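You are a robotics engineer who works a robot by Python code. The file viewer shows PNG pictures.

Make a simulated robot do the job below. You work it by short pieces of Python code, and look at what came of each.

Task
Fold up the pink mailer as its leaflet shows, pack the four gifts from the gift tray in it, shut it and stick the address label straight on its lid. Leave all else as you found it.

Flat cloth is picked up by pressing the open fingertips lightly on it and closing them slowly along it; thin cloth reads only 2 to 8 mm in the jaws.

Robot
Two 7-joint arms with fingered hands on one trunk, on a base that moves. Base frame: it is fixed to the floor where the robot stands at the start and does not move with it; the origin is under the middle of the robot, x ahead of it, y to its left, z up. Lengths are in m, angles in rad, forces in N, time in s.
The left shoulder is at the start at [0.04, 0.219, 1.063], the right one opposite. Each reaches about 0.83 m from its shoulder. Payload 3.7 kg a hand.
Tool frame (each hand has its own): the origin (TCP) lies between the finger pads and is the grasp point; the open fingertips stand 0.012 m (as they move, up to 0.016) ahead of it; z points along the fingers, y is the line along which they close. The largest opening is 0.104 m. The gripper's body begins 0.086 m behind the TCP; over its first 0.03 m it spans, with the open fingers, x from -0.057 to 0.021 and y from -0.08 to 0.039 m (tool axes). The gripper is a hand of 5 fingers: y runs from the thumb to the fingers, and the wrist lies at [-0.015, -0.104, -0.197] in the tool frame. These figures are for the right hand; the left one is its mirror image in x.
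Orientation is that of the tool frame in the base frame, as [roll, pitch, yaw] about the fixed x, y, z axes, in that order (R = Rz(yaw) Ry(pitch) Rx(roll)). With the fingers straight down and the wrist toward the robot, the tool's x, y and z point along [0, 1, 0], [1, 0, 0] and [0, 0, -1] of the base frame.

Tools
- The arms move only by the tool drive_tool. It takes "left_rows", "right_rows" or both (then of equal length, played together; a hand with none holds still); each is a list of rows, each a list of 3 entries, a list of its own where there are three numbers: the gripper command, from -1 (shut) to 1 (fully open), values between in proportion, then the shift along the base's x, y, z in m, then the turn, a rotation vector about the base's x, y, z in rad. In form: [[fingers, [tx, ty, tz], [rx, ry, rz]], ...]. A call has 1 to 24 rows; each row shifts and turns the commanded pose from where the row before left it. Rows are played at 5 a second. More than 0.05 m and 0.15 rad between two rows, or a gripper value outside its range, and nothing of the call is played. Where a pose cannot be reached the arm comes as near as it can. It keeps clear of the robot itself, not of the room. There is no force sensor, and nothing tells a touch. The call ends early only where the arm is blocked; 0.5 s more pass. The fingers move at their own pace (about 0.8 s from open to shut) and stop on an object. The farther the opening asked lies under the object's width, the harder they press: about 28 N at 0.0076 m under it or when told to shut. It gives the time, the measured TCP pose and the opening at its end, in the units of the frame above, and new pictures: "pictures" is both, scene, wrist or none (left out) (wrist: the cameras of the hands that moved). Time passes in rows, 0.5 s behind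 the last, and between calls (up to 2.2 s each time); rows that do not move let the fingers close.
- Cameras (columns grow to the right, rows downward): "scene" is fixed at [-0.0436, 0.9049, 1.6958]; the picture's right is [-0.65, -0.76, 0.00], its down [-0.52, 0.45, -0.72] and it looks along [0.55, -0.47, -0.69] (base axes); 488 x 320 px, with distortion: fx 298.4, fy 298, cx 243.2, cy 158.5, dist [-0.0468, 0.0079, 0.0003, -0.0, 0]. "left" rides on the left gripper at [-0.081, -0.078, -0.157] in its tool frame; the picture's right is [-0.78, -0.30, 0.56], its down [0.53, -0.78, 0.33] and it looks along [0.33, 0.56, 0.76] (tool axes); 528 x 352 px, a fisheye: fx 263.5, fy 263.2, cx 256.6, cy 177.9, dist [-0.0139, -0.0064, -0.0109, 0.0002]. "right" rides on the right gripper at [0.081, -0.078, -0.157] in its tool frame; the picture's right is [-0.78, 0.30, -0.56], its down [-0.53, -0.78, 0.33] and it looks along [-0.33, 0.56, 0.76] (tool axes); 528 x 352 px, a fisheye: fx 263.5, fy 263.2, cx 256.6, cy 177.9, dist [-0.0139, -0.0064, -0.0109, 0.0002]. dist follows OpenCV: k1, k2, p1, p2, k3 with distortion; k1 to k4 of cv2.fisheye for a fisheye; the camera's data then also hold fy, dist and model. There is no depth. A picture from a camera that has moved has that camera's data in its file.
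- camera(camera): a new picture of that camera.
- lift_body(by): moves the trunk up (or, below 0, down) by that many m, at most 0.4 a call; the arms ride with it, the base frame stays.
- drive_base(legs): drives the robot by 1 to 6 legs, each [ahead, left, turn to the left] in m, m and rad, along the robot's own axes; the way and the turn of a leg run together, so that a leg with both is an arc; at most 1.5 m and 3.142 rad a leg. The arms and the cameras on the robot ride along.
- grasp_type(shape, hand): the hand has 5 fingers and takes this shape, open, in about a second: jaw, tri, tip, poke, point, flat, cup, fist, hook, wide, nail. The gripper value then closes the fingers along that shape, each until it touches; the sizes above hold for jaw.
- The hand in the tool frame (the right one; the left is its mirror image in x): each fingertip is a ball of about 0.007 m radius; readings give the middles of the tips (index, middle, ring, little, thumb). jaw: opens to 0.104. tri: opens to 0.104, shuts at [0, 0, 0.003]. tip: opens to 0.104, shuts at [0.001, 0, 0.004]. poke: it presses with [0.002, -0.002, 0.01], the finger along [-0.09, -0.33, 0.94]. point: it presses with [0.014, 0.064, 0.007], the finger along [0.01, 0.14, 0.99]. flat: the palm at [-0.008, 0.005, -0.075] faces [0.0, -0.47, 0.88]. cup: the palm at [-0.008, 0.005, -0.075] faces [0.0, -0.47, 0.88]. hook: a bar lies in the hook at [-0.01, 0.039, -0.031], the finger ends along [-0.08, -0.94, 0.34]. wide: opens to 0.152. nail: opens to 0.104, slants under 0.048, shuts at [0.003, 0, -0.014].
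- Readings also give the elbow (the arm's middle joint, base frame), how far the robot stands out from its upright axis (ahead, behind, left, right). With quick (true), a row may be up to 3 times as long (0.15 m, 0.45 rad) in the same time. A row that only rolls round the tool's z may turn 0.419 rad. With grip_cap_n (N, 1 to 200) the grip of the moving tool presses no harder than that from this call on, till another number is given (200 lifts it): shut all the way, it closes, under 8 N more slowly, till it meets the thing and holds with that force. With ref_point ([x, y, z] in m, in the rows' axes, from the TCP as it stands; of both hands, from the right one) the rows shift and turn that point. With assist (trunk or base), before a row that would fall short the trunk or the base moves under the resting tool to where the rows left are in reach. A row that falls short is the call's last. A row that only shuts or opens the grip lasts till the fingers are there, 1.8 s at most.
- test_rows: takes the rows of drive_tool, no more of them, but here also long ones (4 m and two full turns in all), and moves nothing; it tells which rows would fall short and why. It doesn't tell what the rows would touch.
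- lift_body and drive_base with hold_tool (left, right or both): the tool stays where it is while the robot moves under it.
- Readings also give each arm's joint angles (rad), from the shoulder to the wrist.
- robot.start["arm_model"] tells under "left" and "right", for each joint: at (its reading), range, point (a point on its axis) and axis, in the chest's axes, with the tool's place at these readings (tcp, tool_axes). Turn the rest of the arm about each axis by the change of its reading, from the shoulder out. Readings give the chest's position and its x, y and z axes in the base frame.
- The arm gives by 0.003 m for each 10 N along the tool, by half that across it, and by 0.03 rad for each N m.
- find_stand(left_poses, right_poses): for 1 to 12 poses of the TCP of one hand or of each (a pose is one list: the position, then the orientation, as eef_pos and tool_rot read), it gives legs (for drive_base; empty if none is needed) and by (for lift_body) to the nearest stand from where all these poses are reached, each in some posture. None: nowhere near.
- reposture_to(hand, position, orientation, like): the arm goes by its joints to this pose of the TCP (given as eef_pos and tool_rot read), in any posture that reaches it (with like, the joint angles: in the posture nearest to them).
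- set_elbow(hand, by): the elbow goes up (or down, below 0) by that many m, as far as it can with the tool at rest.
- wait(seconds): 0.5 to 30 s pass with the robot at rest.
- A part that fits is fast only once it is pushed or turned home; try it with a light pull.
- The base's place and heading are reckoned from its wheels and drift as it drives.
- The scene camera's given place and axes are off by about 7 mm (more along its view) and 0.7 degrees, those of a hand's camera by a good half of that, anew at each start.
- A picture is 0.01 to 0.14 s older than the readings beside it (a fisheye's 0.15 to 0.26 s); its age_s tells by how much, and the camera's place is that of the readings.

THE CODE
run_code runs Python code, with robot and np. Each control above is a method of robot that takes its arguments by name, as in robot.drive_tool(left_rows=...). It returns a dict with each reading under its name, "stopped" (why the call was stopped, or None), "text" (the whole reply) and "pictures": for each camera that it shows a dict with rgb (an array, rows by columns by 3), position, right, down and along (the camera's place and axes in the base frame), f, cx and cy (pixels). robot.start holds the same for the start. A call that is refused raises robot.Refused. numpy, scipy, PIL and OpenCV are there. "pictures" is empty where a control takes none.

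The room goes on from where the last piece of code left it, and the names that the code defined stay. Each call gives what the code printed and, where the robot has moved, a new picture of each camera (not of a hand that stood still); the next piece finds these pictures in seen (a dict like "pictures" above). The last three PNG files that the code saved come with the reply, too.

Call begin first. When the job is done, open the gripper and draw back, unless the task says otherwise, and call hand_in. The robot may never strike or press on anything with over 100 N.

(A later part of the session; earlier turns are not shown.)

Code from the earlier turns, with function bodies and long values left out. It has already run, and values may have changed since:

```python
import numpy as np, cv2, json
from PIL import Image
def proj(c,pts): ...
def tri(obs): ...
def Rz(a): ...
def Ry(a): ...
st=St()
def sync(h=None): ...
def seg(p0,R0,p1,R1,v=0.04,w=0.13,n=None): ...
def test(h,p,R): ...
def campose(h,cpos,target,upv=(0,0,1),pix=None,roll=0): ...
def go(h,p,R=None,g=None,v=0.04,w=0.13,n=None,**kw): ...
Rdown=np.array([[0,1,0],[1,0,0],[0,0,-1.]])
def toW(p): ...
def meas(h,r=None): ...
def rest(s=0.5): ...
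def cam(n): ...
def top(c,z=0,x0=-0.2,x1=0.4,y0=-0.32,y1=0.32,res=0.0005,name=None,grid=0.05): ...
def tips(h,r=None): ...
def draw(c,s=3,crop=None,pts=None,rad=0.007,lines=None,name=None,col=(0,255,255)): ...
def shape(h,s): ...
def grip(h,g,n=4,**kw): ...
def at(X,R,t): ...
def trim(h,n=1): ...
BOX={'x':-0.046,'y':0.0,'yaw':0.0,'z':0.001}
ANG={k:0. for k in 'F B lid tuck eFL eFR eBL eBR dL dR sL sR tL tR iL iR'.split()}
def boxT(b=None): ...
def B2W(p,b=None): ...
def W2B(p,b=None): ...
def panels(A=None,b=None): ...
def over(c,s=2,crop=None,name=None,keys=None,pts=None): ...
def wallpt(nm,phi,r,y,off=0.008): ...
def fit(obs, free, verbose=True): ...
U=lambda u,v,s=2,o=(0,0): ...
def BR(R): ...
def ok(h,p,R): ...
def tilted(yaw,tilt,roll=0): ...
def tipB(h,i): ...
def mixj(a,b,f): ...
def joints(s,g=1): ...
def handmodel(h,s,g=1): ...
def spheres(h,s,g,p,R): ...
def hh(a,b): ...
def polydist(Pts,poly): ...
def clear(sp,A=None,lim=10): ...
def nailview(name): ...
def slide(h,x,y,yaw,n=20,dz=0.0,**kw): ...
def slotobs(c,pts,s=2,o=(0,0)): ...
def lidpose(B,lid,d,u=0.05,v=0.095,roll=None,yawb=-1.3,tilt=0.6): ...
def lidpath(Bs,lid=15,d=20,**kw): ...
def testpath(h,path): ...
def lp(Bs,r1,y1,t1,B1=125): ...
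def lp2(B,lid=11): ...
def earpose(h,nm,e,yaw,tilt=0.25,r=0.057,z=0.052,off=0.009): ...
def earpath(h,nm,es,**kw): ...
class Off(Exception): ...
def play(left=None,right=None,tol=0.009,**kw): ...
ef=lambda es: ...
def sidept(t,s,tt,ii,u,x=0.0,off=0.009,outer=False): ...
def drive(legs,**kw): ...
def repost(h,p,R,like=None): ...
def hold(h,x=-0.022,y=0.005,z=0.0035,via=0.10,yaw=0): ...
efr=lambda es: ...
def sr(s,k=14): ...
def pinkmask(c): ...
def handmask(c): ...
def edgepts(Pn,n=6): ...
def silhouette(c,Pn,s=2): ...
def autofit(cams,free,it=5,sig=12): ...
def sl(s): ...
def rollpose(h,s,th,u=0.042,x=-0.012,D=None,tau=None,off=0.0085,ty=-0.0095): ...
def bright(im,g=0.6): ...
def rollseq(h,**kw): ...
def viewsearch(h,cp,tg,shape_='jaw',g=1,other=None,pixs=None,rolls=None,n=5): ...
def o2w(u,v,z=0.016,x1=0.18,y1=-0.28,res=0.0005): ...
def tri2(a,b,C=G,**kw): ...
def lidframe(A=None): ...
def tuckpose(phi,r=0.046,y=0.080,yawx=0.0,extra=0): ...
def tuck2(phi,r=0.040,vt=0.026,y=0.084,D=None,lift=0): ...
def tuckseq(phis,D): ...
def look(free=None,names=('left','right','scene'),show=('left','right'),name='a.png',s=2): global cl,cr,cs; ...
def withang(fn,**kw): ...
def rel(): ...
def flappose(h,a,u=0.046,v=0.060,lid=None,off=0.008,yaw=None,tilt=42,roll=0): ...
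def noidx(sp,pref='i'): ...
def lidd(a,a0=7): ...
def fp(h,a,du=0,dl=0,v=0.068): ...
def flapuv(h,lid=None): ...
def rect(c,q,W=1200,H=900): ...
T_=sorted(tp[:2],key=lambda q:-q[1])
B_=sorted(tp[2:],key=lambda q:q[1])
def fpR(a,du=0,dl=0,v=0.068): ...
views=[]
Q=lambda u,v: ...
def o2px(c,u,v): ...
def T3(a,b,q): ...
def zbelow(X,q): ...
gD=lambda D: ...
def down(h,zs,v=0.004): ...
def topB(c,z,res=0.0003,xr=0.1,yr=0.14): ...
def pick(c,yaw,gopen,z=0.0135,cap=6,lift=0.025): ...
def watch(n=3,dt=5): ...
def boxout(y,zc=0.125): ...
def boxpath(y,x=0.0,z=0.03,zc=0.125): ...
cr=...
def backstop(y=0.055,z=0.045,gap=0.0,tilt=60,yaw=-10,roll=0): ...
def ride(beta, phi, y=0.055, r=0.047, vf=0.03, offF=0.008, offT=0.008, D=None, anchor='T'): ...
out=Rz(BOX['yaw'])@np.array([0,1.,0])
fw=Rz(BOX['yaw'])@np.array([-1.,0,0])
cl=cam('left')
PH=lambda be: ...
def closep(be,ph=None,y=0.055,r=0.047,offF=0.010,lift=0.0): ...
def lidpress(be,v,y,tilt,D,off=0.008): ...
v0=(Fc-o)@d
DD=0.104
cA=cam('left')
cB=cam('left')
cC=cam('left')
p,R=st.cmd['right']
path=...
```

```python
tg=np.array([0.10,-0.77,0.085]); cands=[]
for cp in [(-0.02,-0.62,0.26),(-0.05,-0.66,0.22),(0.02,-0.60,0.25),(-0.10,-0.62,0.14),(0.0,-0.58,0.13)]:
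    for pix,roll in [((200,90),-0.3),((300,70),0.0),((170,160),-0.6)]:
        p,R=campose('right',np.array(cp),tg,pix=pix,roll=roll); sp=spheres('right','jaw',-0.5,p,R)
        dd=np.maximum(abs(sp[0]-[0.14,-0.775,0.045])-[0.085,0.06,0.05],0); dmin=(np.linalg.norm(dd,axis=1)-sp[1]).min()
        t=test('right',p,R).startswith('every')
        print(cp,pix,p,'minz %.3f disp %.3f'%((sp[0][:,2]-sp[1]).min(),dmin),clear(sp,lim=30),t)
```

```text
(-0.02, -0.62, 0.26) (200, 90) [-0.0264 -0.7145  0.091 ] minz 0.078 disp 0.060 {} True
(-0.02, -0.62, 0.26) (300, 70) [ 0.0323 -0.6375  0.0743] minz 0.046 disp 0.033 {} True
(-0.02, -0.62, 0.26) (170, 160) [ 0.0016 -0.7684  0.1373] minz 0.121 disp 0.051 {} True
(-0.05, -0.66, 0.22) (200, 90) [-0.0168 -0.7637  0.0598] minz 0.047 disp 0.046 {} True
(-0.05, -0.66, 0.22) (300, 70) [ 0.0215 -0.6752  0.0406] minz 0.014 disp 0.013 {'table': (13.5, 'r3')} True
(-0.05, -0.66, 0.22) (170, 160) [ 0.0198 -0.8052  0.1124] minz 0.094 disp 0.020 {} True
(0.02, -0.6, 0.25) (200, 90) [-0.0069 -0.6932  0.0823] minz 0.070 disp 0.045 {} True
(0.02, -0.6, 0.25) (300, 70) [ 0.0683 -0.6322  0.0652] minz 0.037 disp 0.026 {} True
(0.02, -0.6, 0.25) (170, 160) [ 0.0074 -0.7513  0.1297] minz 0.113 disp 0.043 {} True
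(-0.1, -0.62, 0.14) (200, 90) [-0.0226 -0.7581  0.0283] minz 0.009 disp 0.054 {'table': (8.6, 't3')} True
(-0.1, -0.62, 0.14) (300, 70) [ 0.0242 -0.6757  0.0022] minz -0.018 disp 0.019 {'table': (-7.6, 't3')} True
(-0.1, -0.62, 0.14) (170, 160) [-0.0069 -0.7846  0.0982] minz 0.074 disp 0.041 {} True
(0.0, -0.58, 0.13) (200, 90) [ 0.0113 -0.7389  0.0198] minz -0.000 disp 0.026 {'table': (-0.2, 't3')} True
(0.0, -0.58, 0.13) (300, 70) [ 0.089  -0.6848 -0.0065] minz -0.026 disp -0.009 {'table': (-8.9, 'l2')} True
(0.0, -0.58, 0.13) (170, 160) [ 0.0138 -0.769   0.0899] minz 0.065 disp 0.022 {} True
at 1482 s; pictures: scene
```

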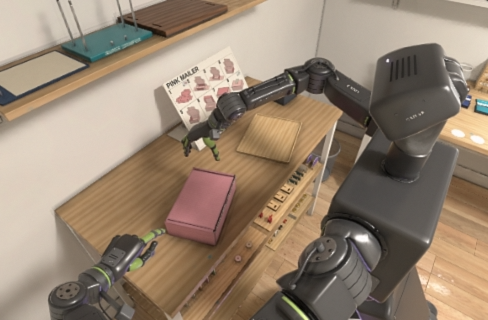

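```python
grip('right',-0.5,n=2)
go('right',[-0.02,-0.40,0.17],Rz(-0.3)@Rdown,quiet=True)
LV=[]
for cp,pix,roll in [((0.02,-0.60,0.26),(170,160),-0.6),((-0.06,-0.60,0.135),(170,160),-0.6)]:
    p,R=campose('right',np.array(cp),tg,pix=pix,roll=roll)
    path=seg(*st.cmd['right'],p,R,0.03,0.1); t=testpath('right',path); print(t)
    if not t.startswith('every'): break
    play(right=path); trim('right'); LV.append(cam('right'))
Image.fromarray(np.vstack([draw(c,4,(60,60,320,270)) for c in LV])).save('a.png')
```

```text
every row is in reach
right at [ 0.0053 -0.7491  0.1367] err [-0.5372 -1.0122  0.7875] rot err 0.007 open 0.0257
every row is in reach
right at [ 0.0059 -0.7767  0.0918] err [ 2.2284  1.5913 -2.382 ] rot err 0.008 open 0.0257
at 1495 s; pictures: scene, right, a.png
```

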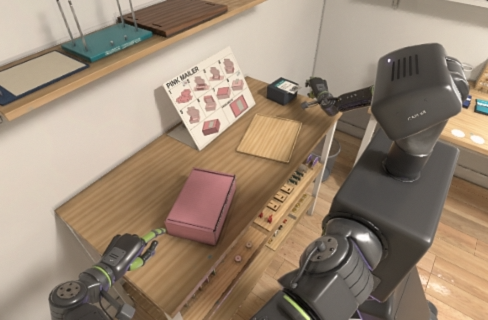

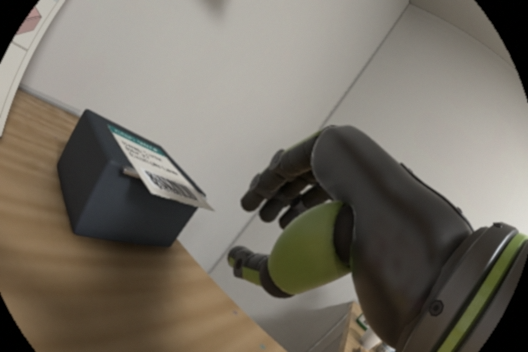

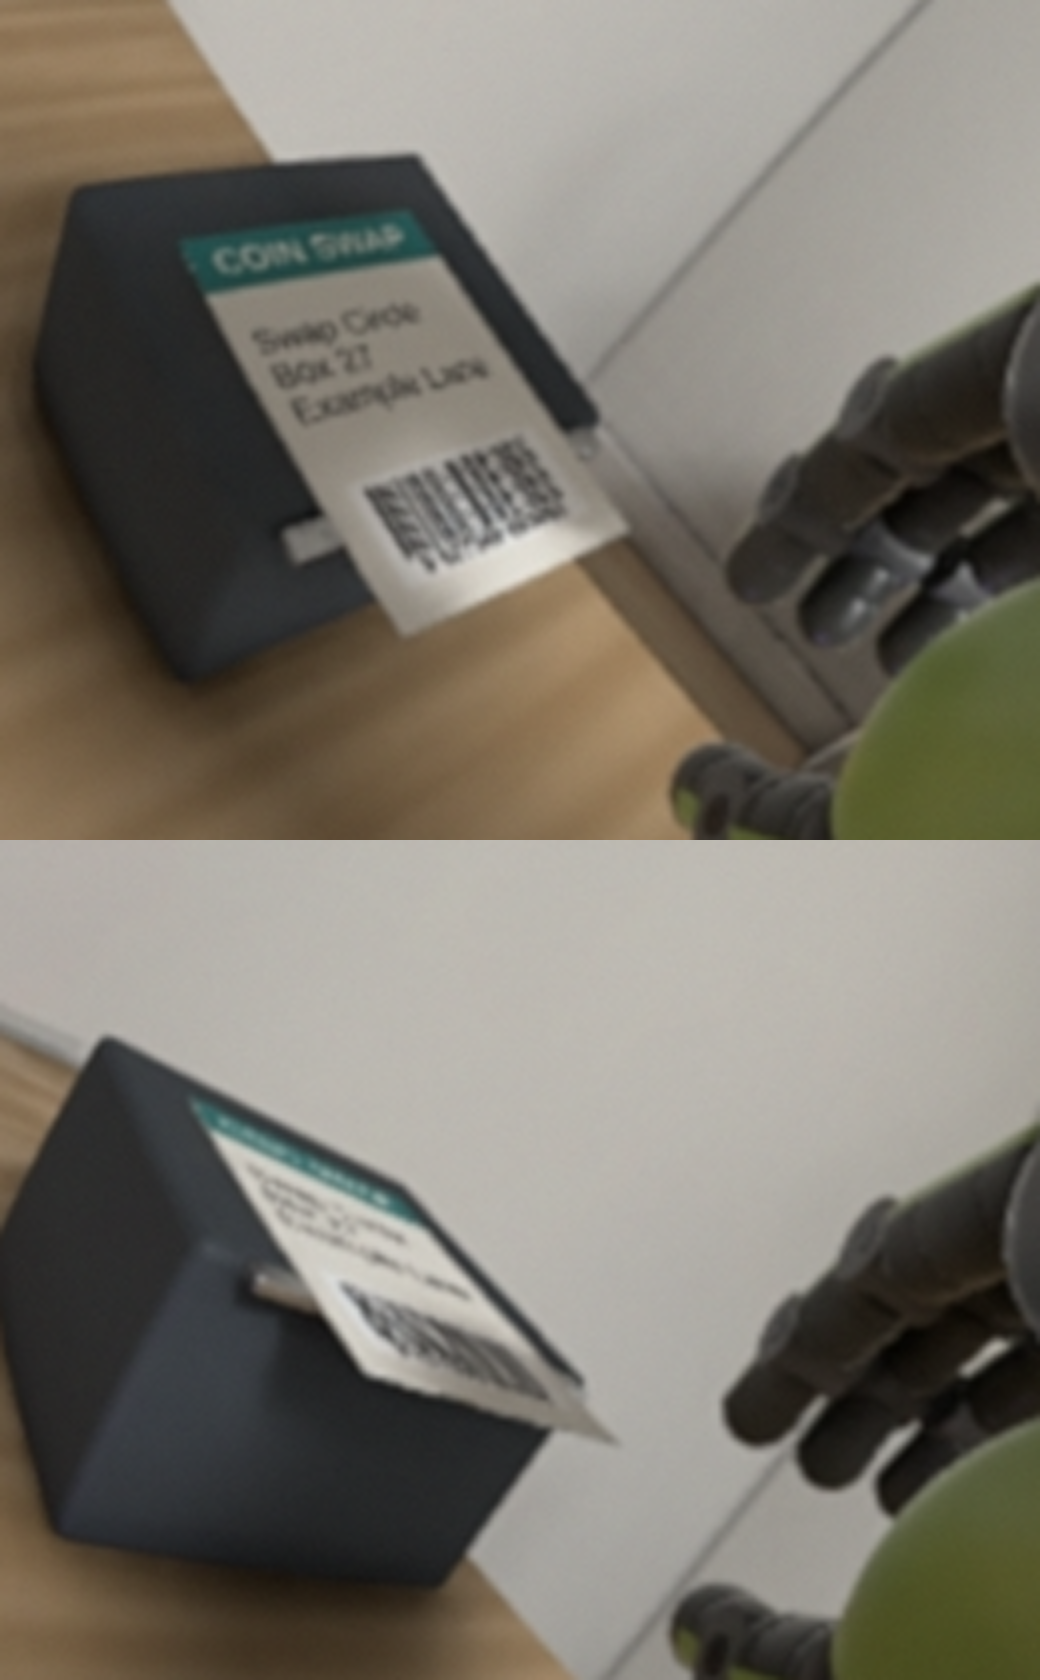

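```python
Q=lambda u,v:U(u,v,4,(60,60))
PT={'FL':((181,238),(190,258)),'FR':((411,211),(392,348)),'NR':((633,531),(621,603)),'NL':((404,637),(362,533)),'dFL':((80,188),(108,197)),'dNL':((243,545),(210,410)),'barL0':((283,530),(257,430)),'barL1':((297,562),(253,452)),'bNL':((190,682),(60,695))}
LP={}
for k,(a,b) in PT.items():
    LP[k],e=tri([(LV[0],*Q(*a)),(LV[1],*Q(*b))]); print(k,LP[k],np.round(e,4))
for a,b in (('FL','FR'),('NL','NR'),('NL','FL'),('NR','FR')):
    d=LP[b]-LP[a]; print(a,b,np.linalg.norm(d).round(4),np.degrees(np.arctan2(d[1],d[0])).round(1))
top(LV[0],LP['NL'][2],0.03,0.22,-0.86,-0.68,0.0002,name='a.png',grid=0.02); rest()
```

```text
FL [ 0.1694 -0.7443  0.0758] [0.0007 0.0007]
FR [ 0.1591 -0.8136  0.0797] [0.0021 0.0021]
NR [ 0.0477 -0.8072  0.0775] [0.0012 0.0012]
NL [ 0.055  -0.7329  0.0758] [0.0008 0.0008]
dFL [ 0.1947 -0.726   0.0744] [0.0005 0.0005]
dNL [ 0.0888 -0.7158  0.0737] [0.0002 0.0002]
barL0 [ 0.0881 -0.7269  0.0732] [0.0005 0.0005]
barL1 [ 0.0812 -0.7246  0.0721] [0.0007 0.0007]
bNL [ 0.0888 -0.7163  0.0042] [0.0014 0.0014]
FL FR 0.0701 -98.5
NL NR 0.0747 -95.6
NL FL 0.115 -5.7
NR FR 0.1116 -3.3
at 1496 s; pictures: scene, a.png
```

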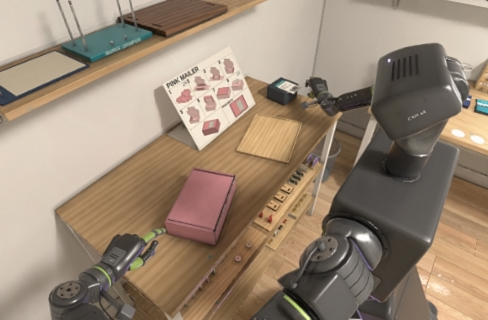

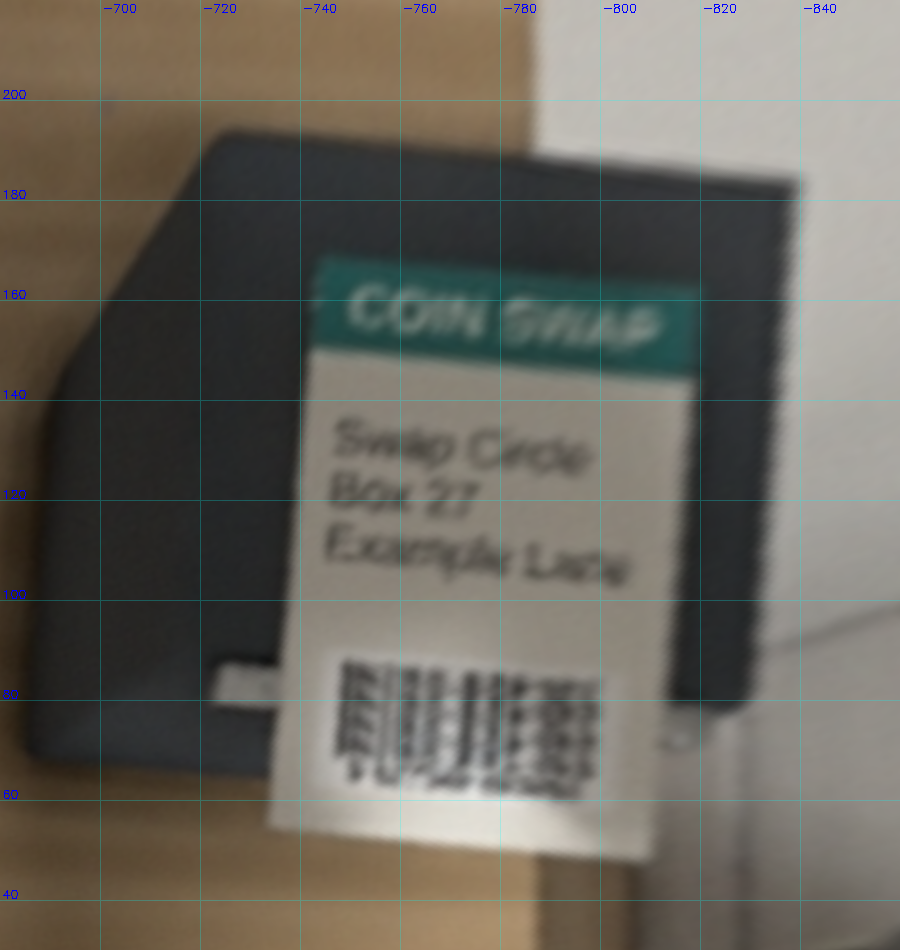

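```python
c=views[1]
q=np.array(T_+B_); u0,u1,v0_,v1_=0.45,1.02,0.62,1.02
def rect2(c,q,u0,u1,v0,v1,res=0.00025):
    ex=q[2]-q[3]; ey=q[3]-q[0]; W_=int(np.linalg.norm(ex)*(u1-u0)/res); H_=int(np.linalg.norm(ey)*(v1-v0)/res)
    u,v=np.meshgrid(np.linspace(u0,u1,W_),np.linspace(v0,v1,H_)); X=q[0]+u[...,None]*ex+v[...,None]*ey
    uv=proj(c,X.reshape(-1,3)).reshape(H_,W_,2).astype(np.float32); return cv2.remap(np.ascontiguousarray(c['rgb']),uv[...,0],uv[...,1],cv2.INTER_CUBIC)
Image.fromarray(rect2(c,q,0.0,1.02,0.3,1.02,0.0003)).save('a.png')
LY=np.radians(-5.0); LN=np.array([0.0513,-0.7722,0.0758]); Ld=np.array([np.cos(LY),np.sin(LY),0])
def labpose(t,s=0.013,back=0.0,up=0.0):
    R=Rz(LY)@Ry(-np.radians(90-t))@Rdown
    return at(LN+Ld*s-Ld*back+[0,0,up],R,[0,0,0.003]),R
for t in (25,30,35):
    for back in (0.05,0):
        p,R=labpose(t,back=back); sp=spheres('right','jaw',-0.5,p,R); print(t,back,p,R[:,2],p+R@[-0.015,-0.104,-0.197],'minz',(sp[0][:,2]-sp[1]).min().round(3),ok('right',p,R))
rest()
```

```text
25 0.05 [ 0.0117 -0.7687  0.0771] [ 0.9029 -0.079  -0.4226] [-0.2112 -0.7643  0.0661] minz 0.021 True
right right hand would fall short: row 1 (row 1: the arm is stretched; short by 0.004 m and 0.035 rad; the last pose is in reach with the trunk moved by -0.05 m; with assist the robot looks for a place from which the rows are in reach)
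25 0 [ 0.0615 -0.7731  0.0771] [ 0.9029 -0.079  -0.4226] [-0.1614 -0.7686  0.0661] minz 0.021 False
30 0.05 [ 0.0119 -0.7687  0.0773] [ 0.8627 -0.0755 -0.5   ] [-0.2112 -0.7643  0.0857] minz 0.041 True
30 0 [ 0.0617 -0.7731  0.0773] [ 0.8627 -0.0755 -0.5   ] [-0.1614 -0.7686  0.0857] minz 0.041 True
35 0.05 [ 0.012  -0.7688  0.0775] [ 0.816  -0.0714 -0.5736] [-0.2095 -0.7644  0.1053] minz 0.052 True
35 0 [ 0.0618 -0.7731  0.0775] [ 0.816  -0.0714 -0.5736] [-0.1597 -0.7688  0.1053] minz 0.052 True
at 1496 s; pictures: scene, a.png
```

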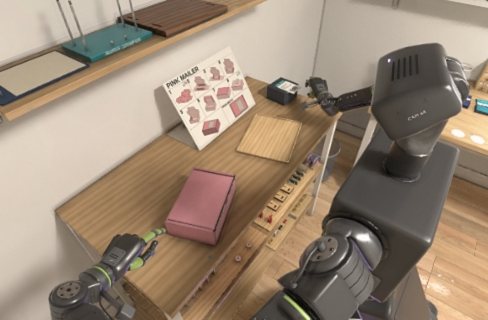

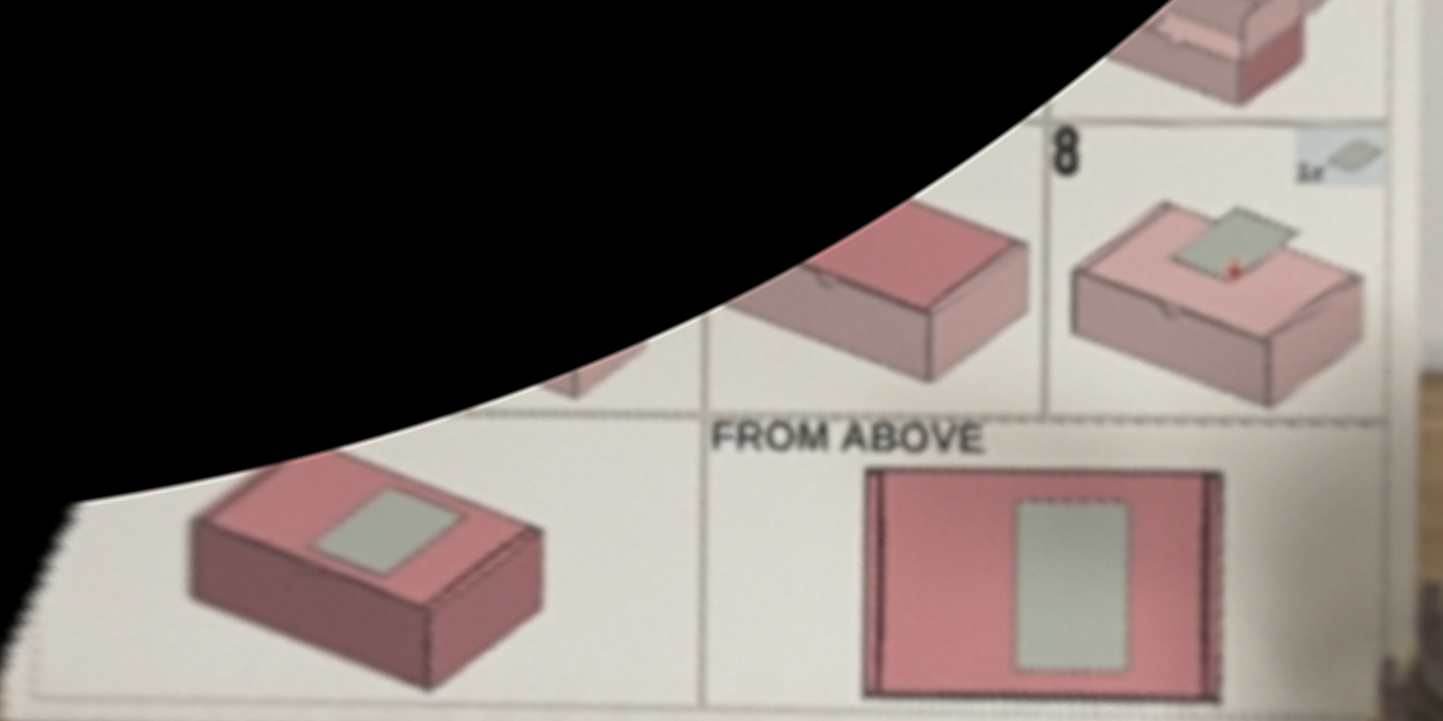

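```python
p,R=st.cmd['right']; go('right',p+[-0.05,0.02,0.05],quiet=True)
st.last=robot.lift_body(by=-0.06,hold_tool='both'); rest(); sync()
SH={'left':toW(st.last['chest position'])+[0.04,0.219,0],'right':toW(st.last['chest position'])+[0.04,-0.219,0]}; print(SH,st.cmd['left'][0])
shape('right','tri'); sync('right'); grip('right',-0.5,n=4)
TL_=32
path=seg(*st.cmd['right'],*labpose(TL_,back=0.07,up=0.02),0.03,0.1)+[labpose(TL_,back=b) for b in (0.06,0.05,0.04)]
print(testpath('right',path+[labpose(TL_)]))
play(right=path); print(trim('right'),st.last['right_joint angles'],toW(st.last['right_elbow']),np.array(st.last['right_fingertips'])[[0,1,4]]*1000)
c=cam('right'); LC=np.array([[0.169,-0.744,0.0758],[0.163,-0.8205,0.0758],[0.048,-0.8105,0.0758],[0.0545,-0.7338,0.0758],[0.169,-0.744,0.0758]])
draw(c,4,(130,60,390,320),lines=[LC],name='a.png')
```

```text
{'left': array([-0.4679,  0.1284,  0.2909]), 'right': array([-0.4679, -0.3096,  0.2909])} [-0.0598  0.2403  0.1415]
right hand would fall short: row 6, 7, 8, 11 (row 6: joint 7 at its end (1 is at the shoulder); short by 0.006 m and 0.07 rad; another posture of the arm reaches the last pose; with assist the robot looks for a place from which the rows are in reach)
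right at [-0.0214 -0.7645  0.1132] err [-43.2793   5.1455  35.8102] rot err 0.245 open 0.0251
Traceback (most recent call last):
  File "code183", line 8, in <module>
    play(right=path); print(trim('right'),st.last['right_joint angles'],toW(st.last['right_elbow']),np.array(st.last['right_fingertips'])[[0,1,4]]*1000)
    ~~~~^^^^^^^^^^^^
  File "code57", line 11, in play
    raise Off(msg)
Off: right off by [-43.3   5.1  35.8] rot 0.245 | right hand out of reach, approached as far as the arm can: row 6 (row 6: joint 7 at its end (1 is at the shoulder); short by 0.006 m and 0.07 rad) / right joints allow a turn about the tool's z of: [2.443, 0.0][1.335, 1.639, -1.869, 1.438, -1.318, -0.564, 3.009]
at 1504 s; pictures: scene, right
```

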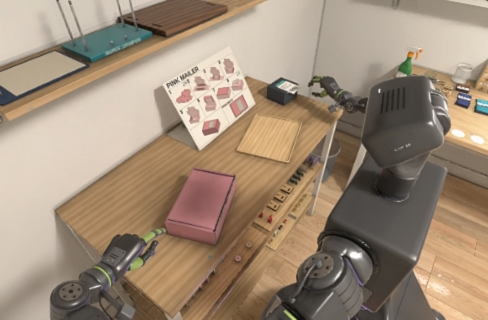

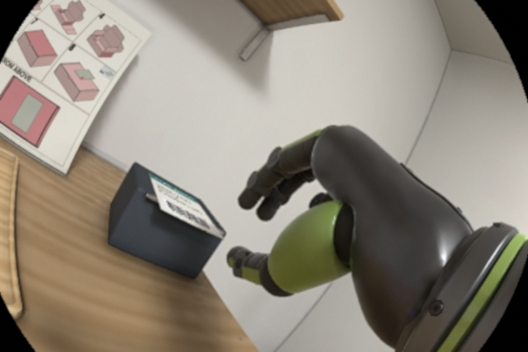

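```python
p,R=st.cmd['right']; go('right',p+[-0.04,0.0,0.11],quiet=True); print(st.last['right_joint angles'])
j=list(st.last['right_joint angles']); like=j[:4]+[j[4]+np.pi,-j[5],j[6]-np.pi]
pp,Rp=labpose(TL_,back=0.12,up=0.14)
repost('right',pp,Rp,like=like)
path=seg(*st.cmd['right'],*labpose(TL_,back=0.07,up=0.02),0.03,0.1)+[labpose(TL_,back=b) for b in (0.06,0.05,0.04)]
print(testpath('right',path+[labpose(TL_)]))
```

```text
[1.412, 1.887, -1.583, 1.646, -1.187, -0.211, 2.803]
None [1.724, 1.831, -1.876, 1.41, 0.611, 0.419, 0.932] elbow [-0.5395 -0.6226  0.2814] at [-0.0575 -0.7633  0.2191]
every row is in reach
at 1508 s; pictures: scene, right
```

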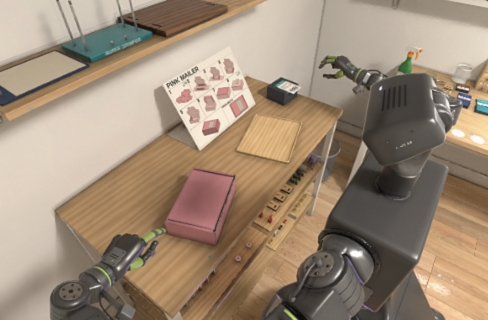

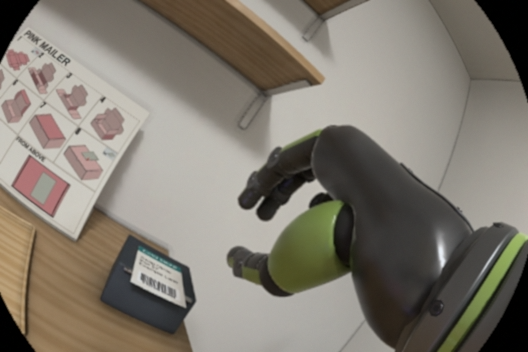

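```python
play(right=path); print(trim('right'),st.last['right_joint angles'],toW(st.last['right_elbow']),np.array(st.last['right_fingertips'])[[0,1,4]]*1000)
Rp=Rz(BOX['yaw'])@Ry(-np.radians(90-40))@Rdown
w=[labpose(TL_),labpose(TL_,back=0.03,up=0.11),(np.array([-0.02,-0.40,0.19]),Rz(0.1)@Ry(-np.radians(50))@Rdown),(B2W([-0.03,-0.019,0.19]),Rp),(B2W([-0.035,-0.019,0.11]),Rp)]
pth=[];q=st.cmd['right']
for b in w: pth+=seg(*q,*b,0.04,0.1); q=b
print(len(pth),testpath('right',pth))
c=cam('right'); LC=np.array([[0.169,-0.744,0.0758],[0.163,-0.8205,0.0758],[0.048,-0.8105,0.0758],[0.0545,-0.7338,0.0758],[0.169,-0.744,0.0758]])
draw(c,4,(130,60,390,320),lines=[LC],name='a.png')
```

```text
right at [ 0.0212 -0.7691  0.0758] err [-0.6244  0.5273 -1.5898] rot err 0.004 open 0.0251
[-1.4  0.7  0. ] [1.503, 1.363, -2.297, 0.97, 1.428, 0.85, 0.511] [-0.3982 -0.6199  0.2618] [[  8.5  20.3   3.7]
 [ -9.2  20.4   4.4]
 [  0.1 -21.2   3. ]]
26 every row is in reach
at 1512 s; pictures: scene, right, a.png
```

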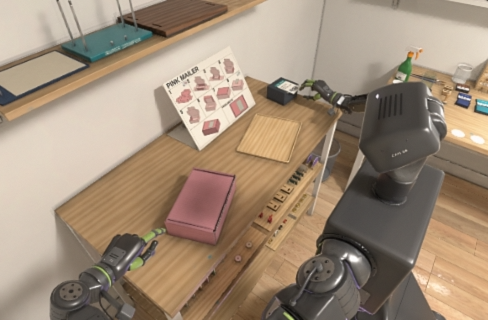

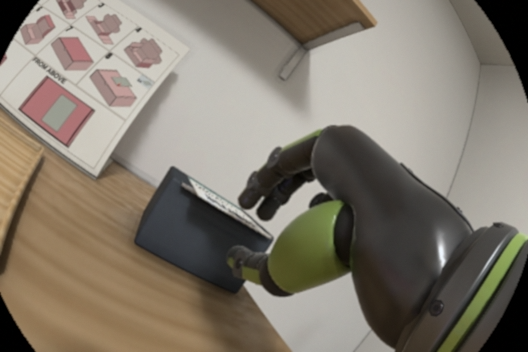

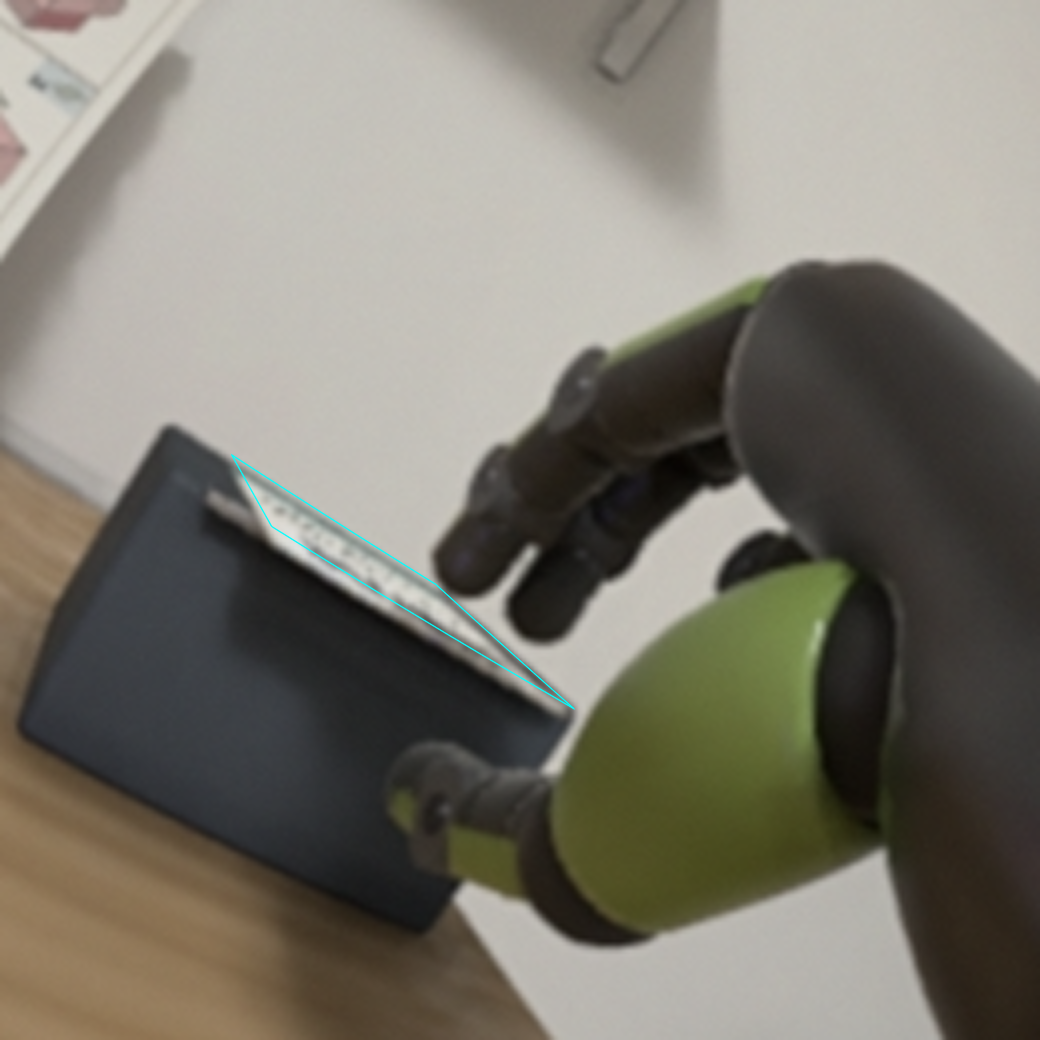

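```python
LN[2]=0.0745
go('right',*labpose(TL_,s=0.014),v=0.008,quiet=True); print(trim('right')); c0=cam('right')
grip('right',-0.75,n=4,grip_cap_n=10); rest(); c1=cam('right')
r=grip('right',-1,n=5); rest(); c2=cam('right'); print(r['right_opening'],np.array(st.last['right_fingertips'])[[0,1,4]]*1000,(meas('right')[0]-st.cmd['right'][0])*1000)
Image.fromarray(np.hstack([draw(c,4,(150,130,310,310)) for c in (c0,c1,c2)])).save('a.png')
```

```text
[ 0.6  1.  -0.1]
0.0026 [[ 8.6  5.7  4.7]
 [-7.4  7.6  3.8]
 [ 0.3 -8.2  2.8]] [ 0.4521 -0.1426  1.1102]
at 1519 s; pictures: scene, right, a.png
```

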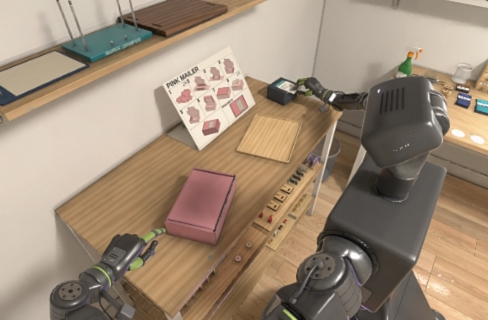

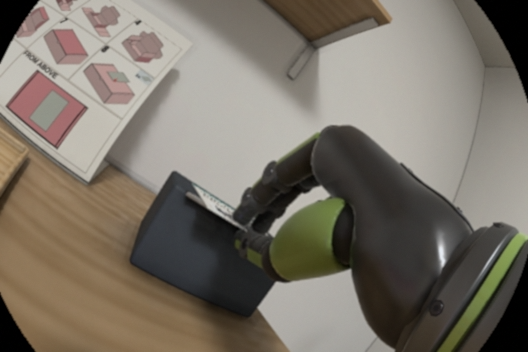

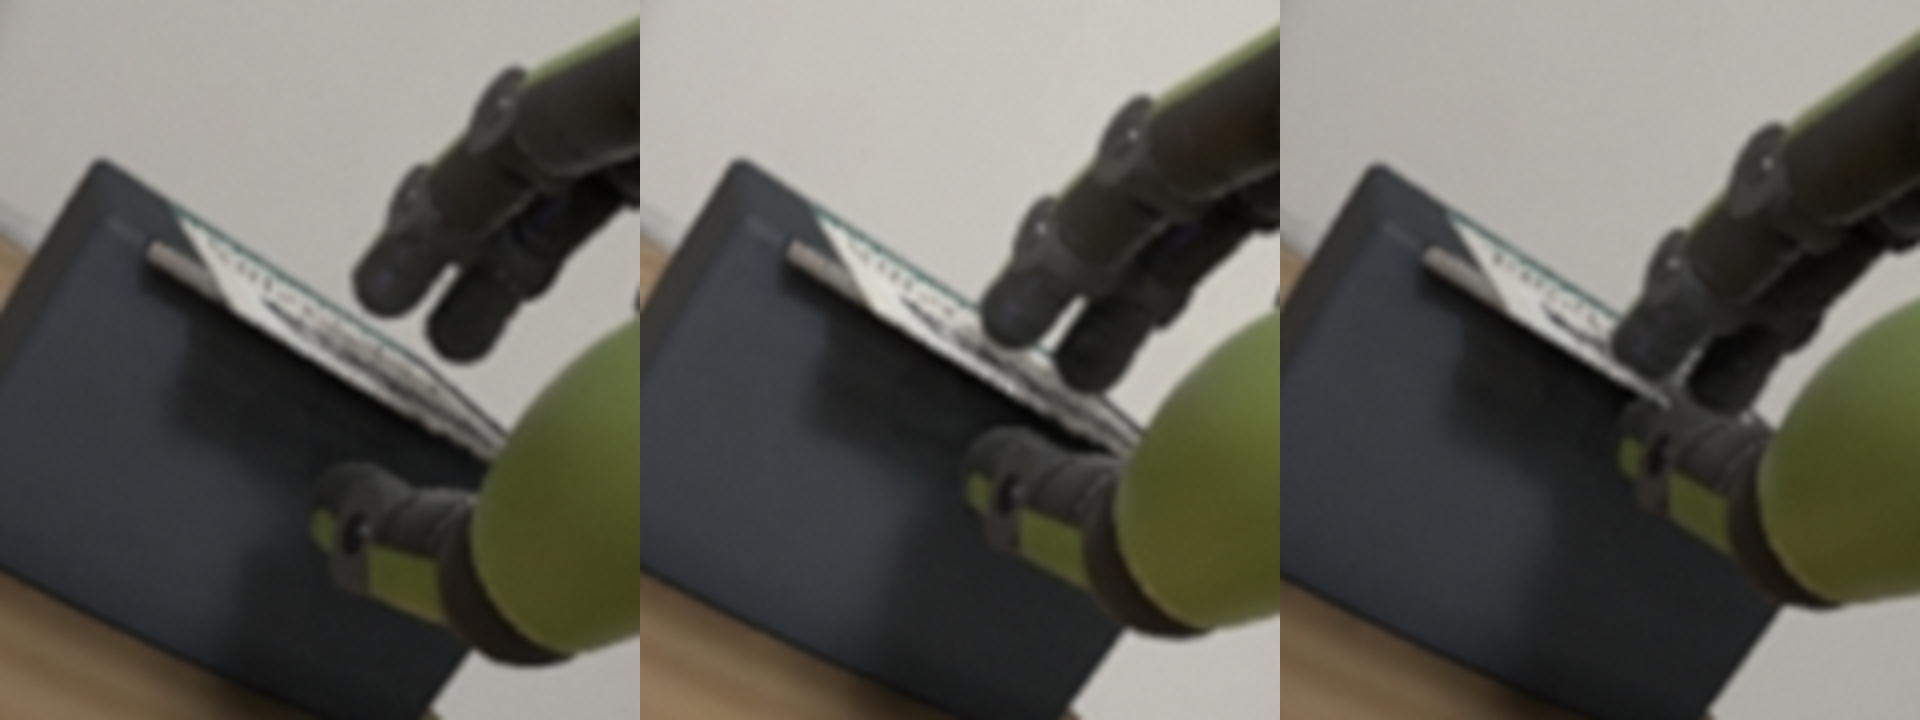

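```python
p0,R0=st.cmd['right']; ims=[]
for up,fwd in ((0.010,0.0005),(0.030,0.004)):
    go('right',p0+[0,0,up]+Ld*fwd,v=0.003,quiet=True); rest(); c=cam('right'); ims.append(draw(c,5,(130,120,320,320),lines=[LC])); print(st.last['right_opening'],(meas('right')[0]-st.cmd['right'][0])*1000)
Image.fromarray(np.hstack(ims)).save('a.png')
```

```text
0.0006 [-1.5075  0.2385  1.6102]
0.0004 [-0.3994  1.3296  0.9102]
at 1523 s; pictures: scene, right, a.png
```

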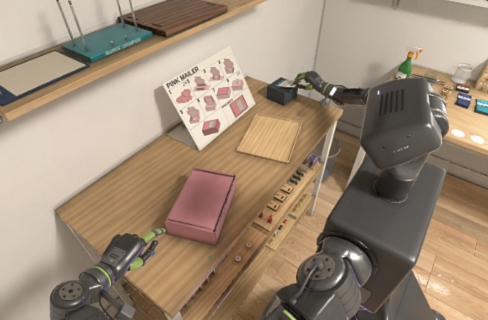

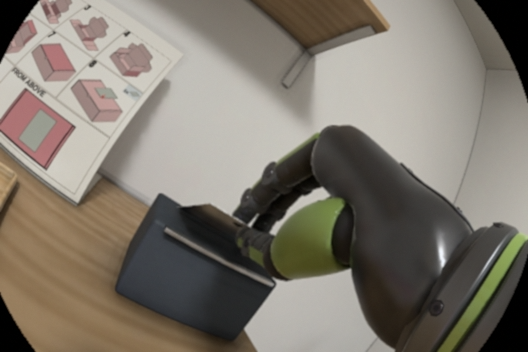

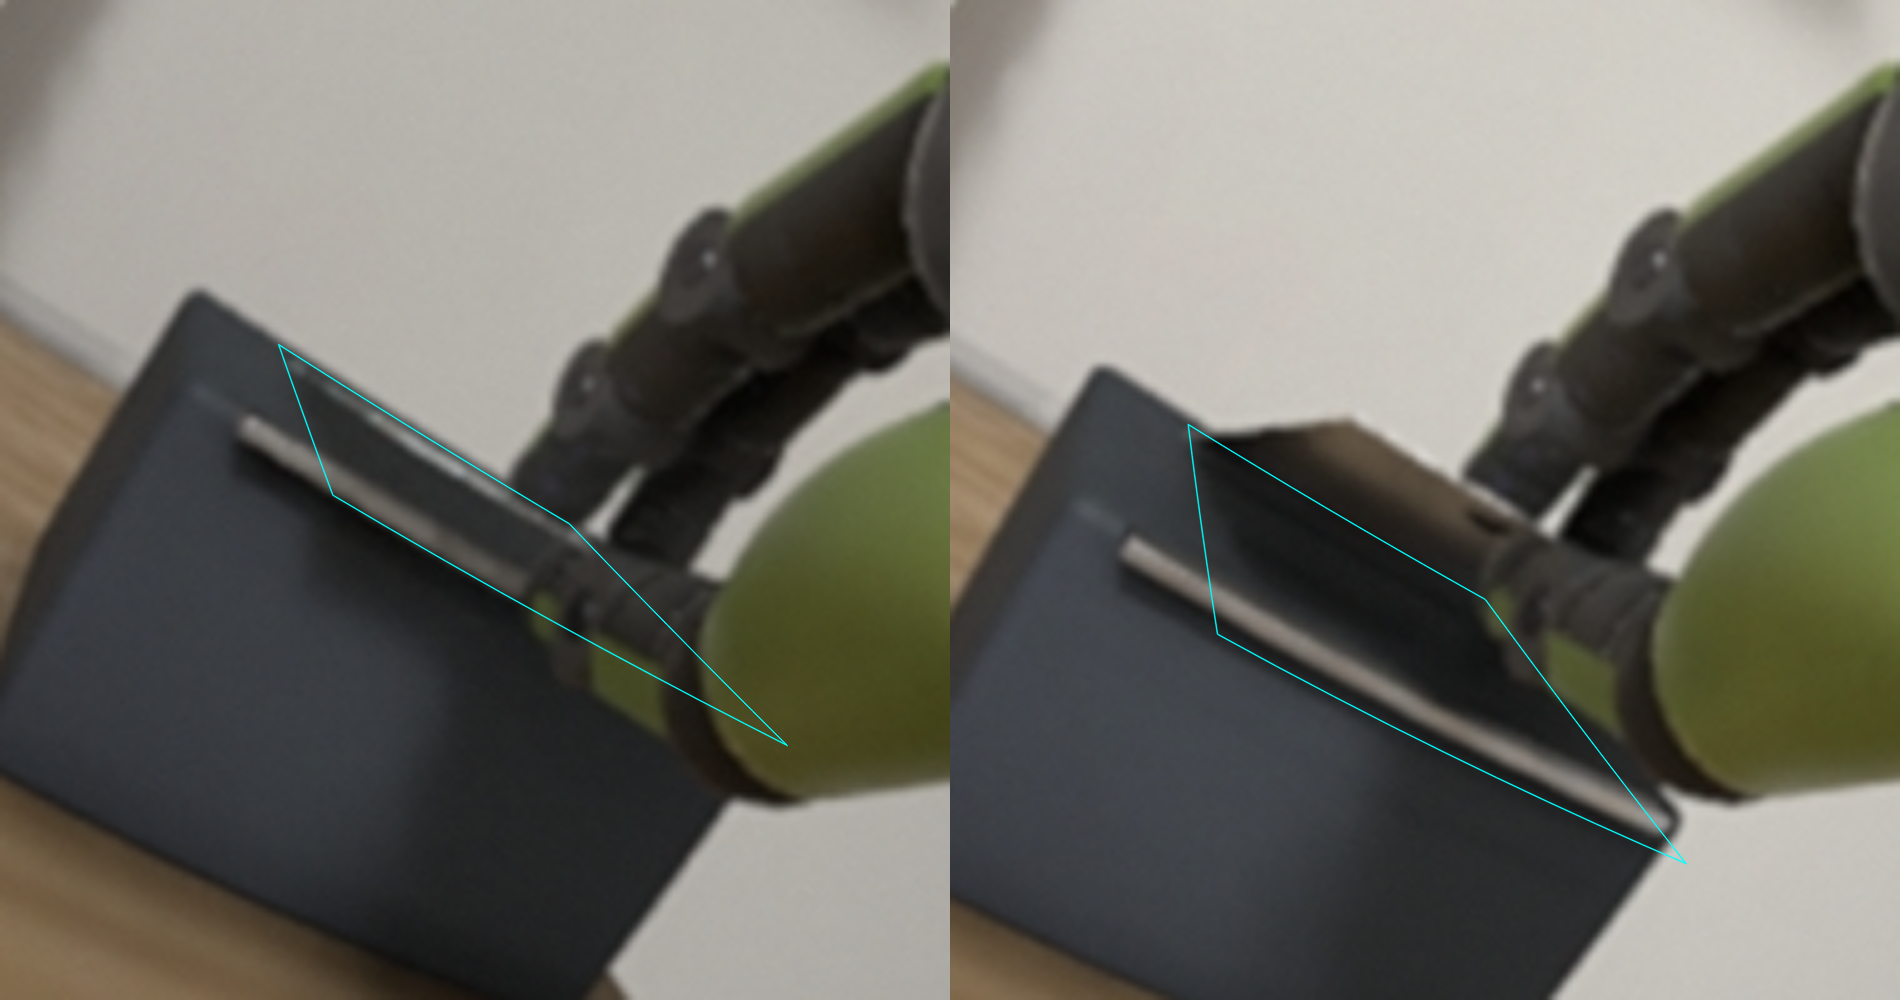

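```python
ims=[]
for up,fwd in ((0.050,0.012),(0.072,0.020)):
    go('right',p0+[0,0,up]+Ld*fwd,v=0.003,quiet=True); rest(); c=cam('right'); ims.append(draw(c,5,(130,140,320,340),lines=[LC])); print(st.last['right_opening'],(meas('right')[0]-st.cmd['right'][0])*1000)
Image.fromarray(np.hstack(ims)).save('a.png'); cs=cam('scene'); draw(cs,10,(255,55,345,125),name='b.png')
```

```text
0.0002 [ 0.7748 -0.5983  0.2102]
0.0 [-0.0143  0.0825  0.3102]
at 1529 s; pictures: scene, right, a.png, b.png
```

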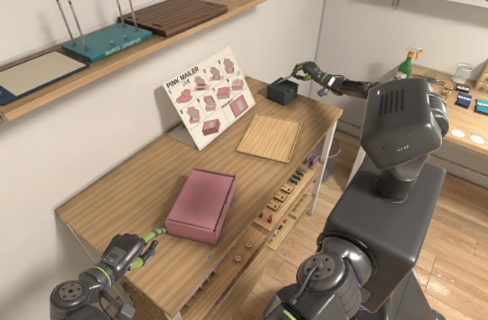

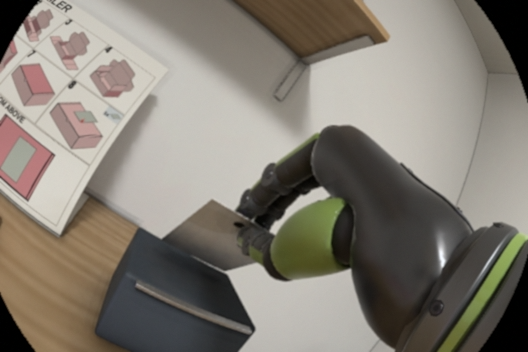

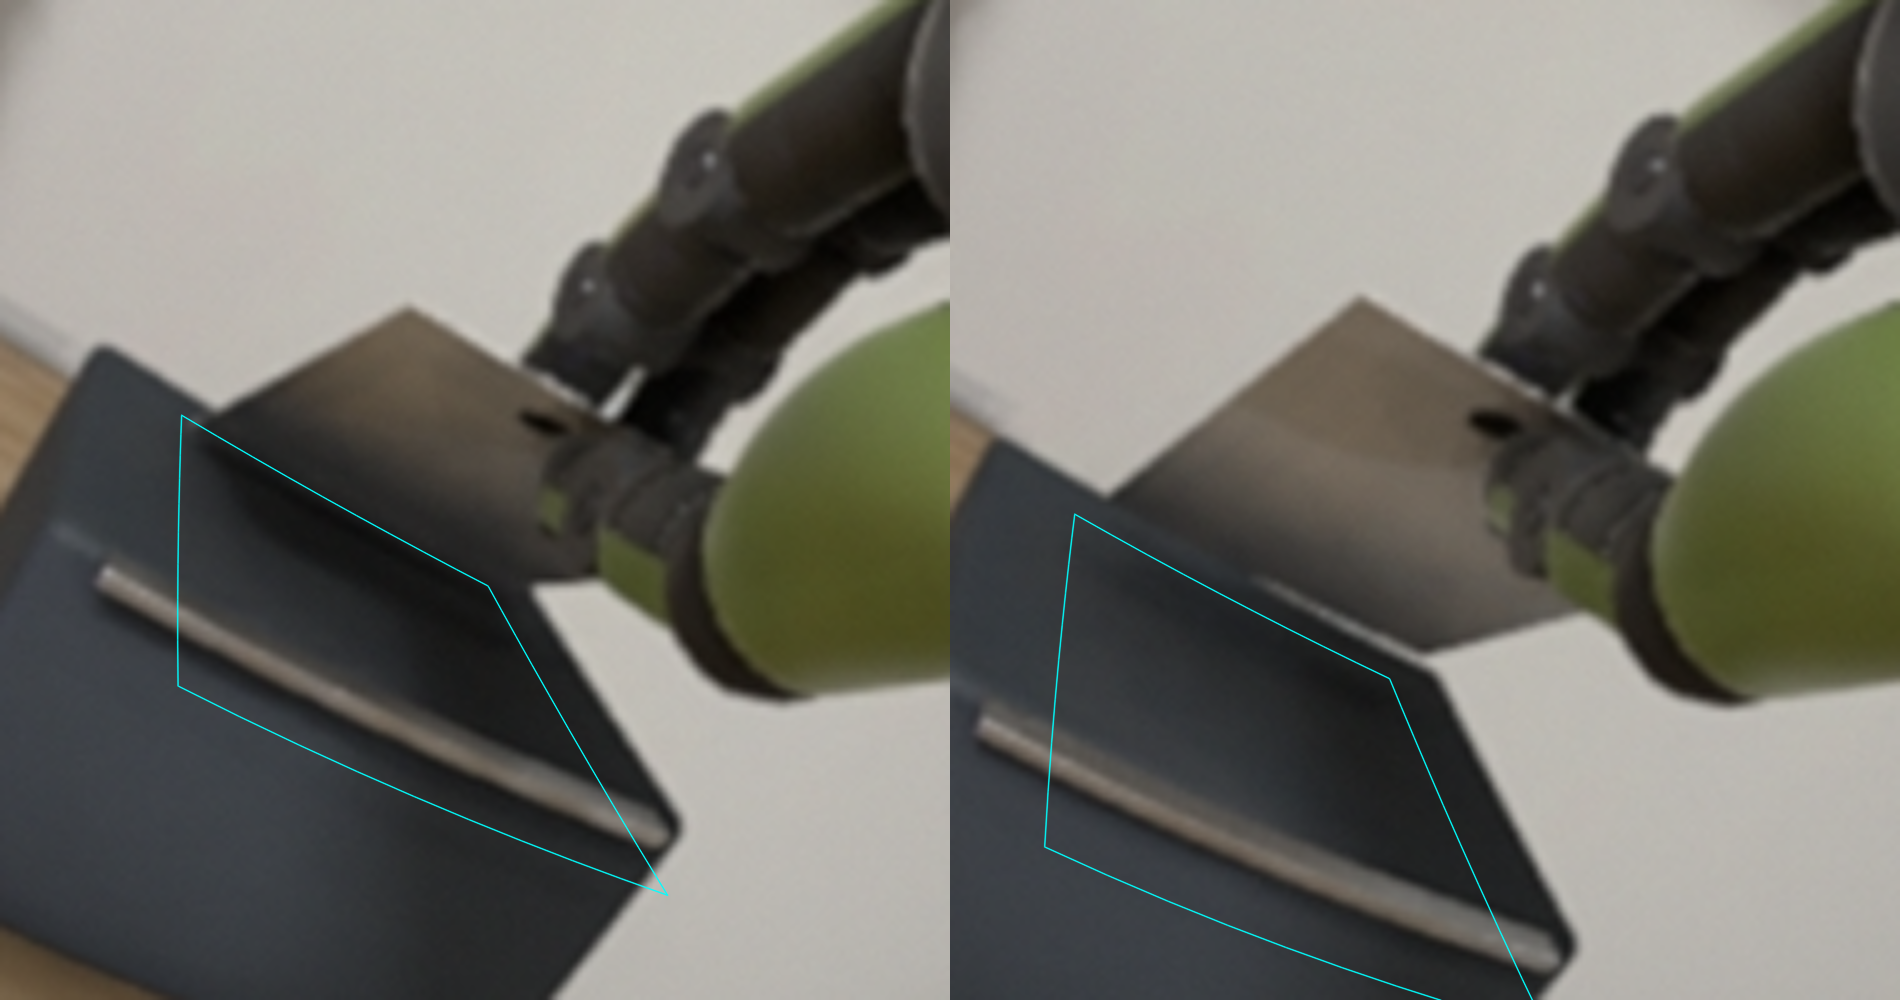

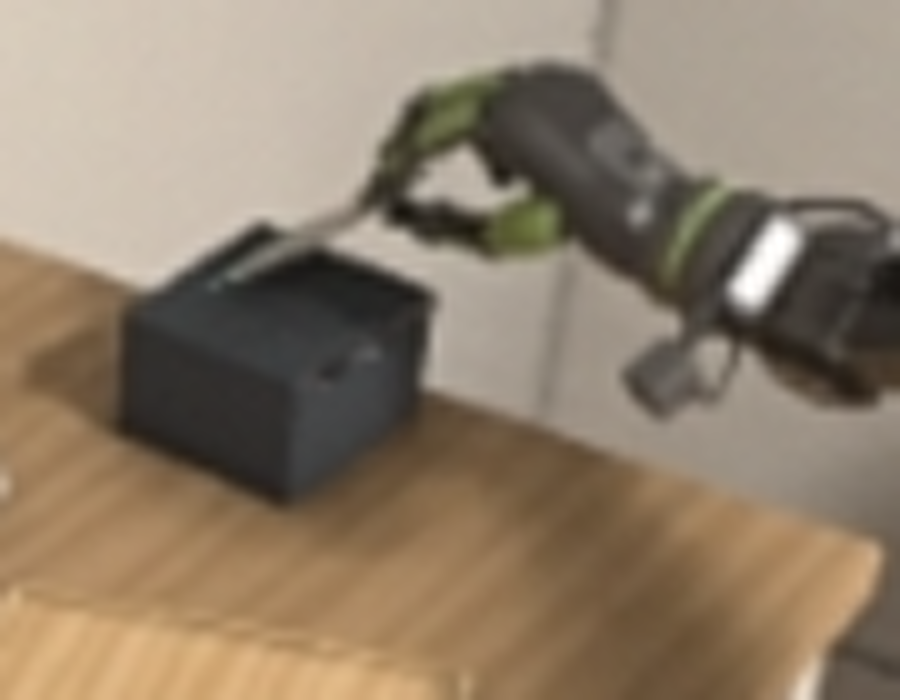

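```python
def Rlab(t,dyaw=0): return Rz(BOX['yaw']+dyaw)@Ry(-np.radians(90-t))@Rdown
shape('left','poke'); sync('left')
RL=tilted(-np.pi/2+0.25,0.0); pL=B2W([0.04,0.075,0.125])
pathL=seg(*st.cmd['left'],pL+out*0.06+[0,0,0.02],RL,0.03,0.12)+[(pL,RL)]; print(testpath('left',pathL))
p,R=st.cmd['right']
w=[(p+[-0.02,0,0.05],R),(np.array([-0.02,-0.40,0.20]),Rz(0.1)@Ry(-np.radians(56))@Rdown),(B2W([-0.03,-0.019,0.20]),Rlab(35)),(B2W([-0.027,-0.019,0.17]),Rlab(35))]
pth=[];q=st.cmd['right']
for b in w: pth+=seg(*q,*b,0.02,0.06); q=b
t=testpath('right',pth); print(len(pth),t)
print(hh(spheres('right','jaw',-1,*w[-1]),spheres('left','poke',1,pL,RL)))
if t.startswith('every'):
    play(right=pth); print(trim('right'),st.last['right_joint angles'],st.last['right_opening'])
```

```text
every row is in reach
43 every row is in reach
(np.float64(67.9), 'i3', 'palm')
right at [-0.0242 -0.0427  0.1729] err [-0.2656  0.4017  1.9   ] rot err 0.011 open 0.0001
[1.4 0.3 1.5] [1.112, 0.442, -1.463, 2.206, 2.751, 1.316, -1.73] 0.0001
at 1543 s; pictures: scene, right, left
```

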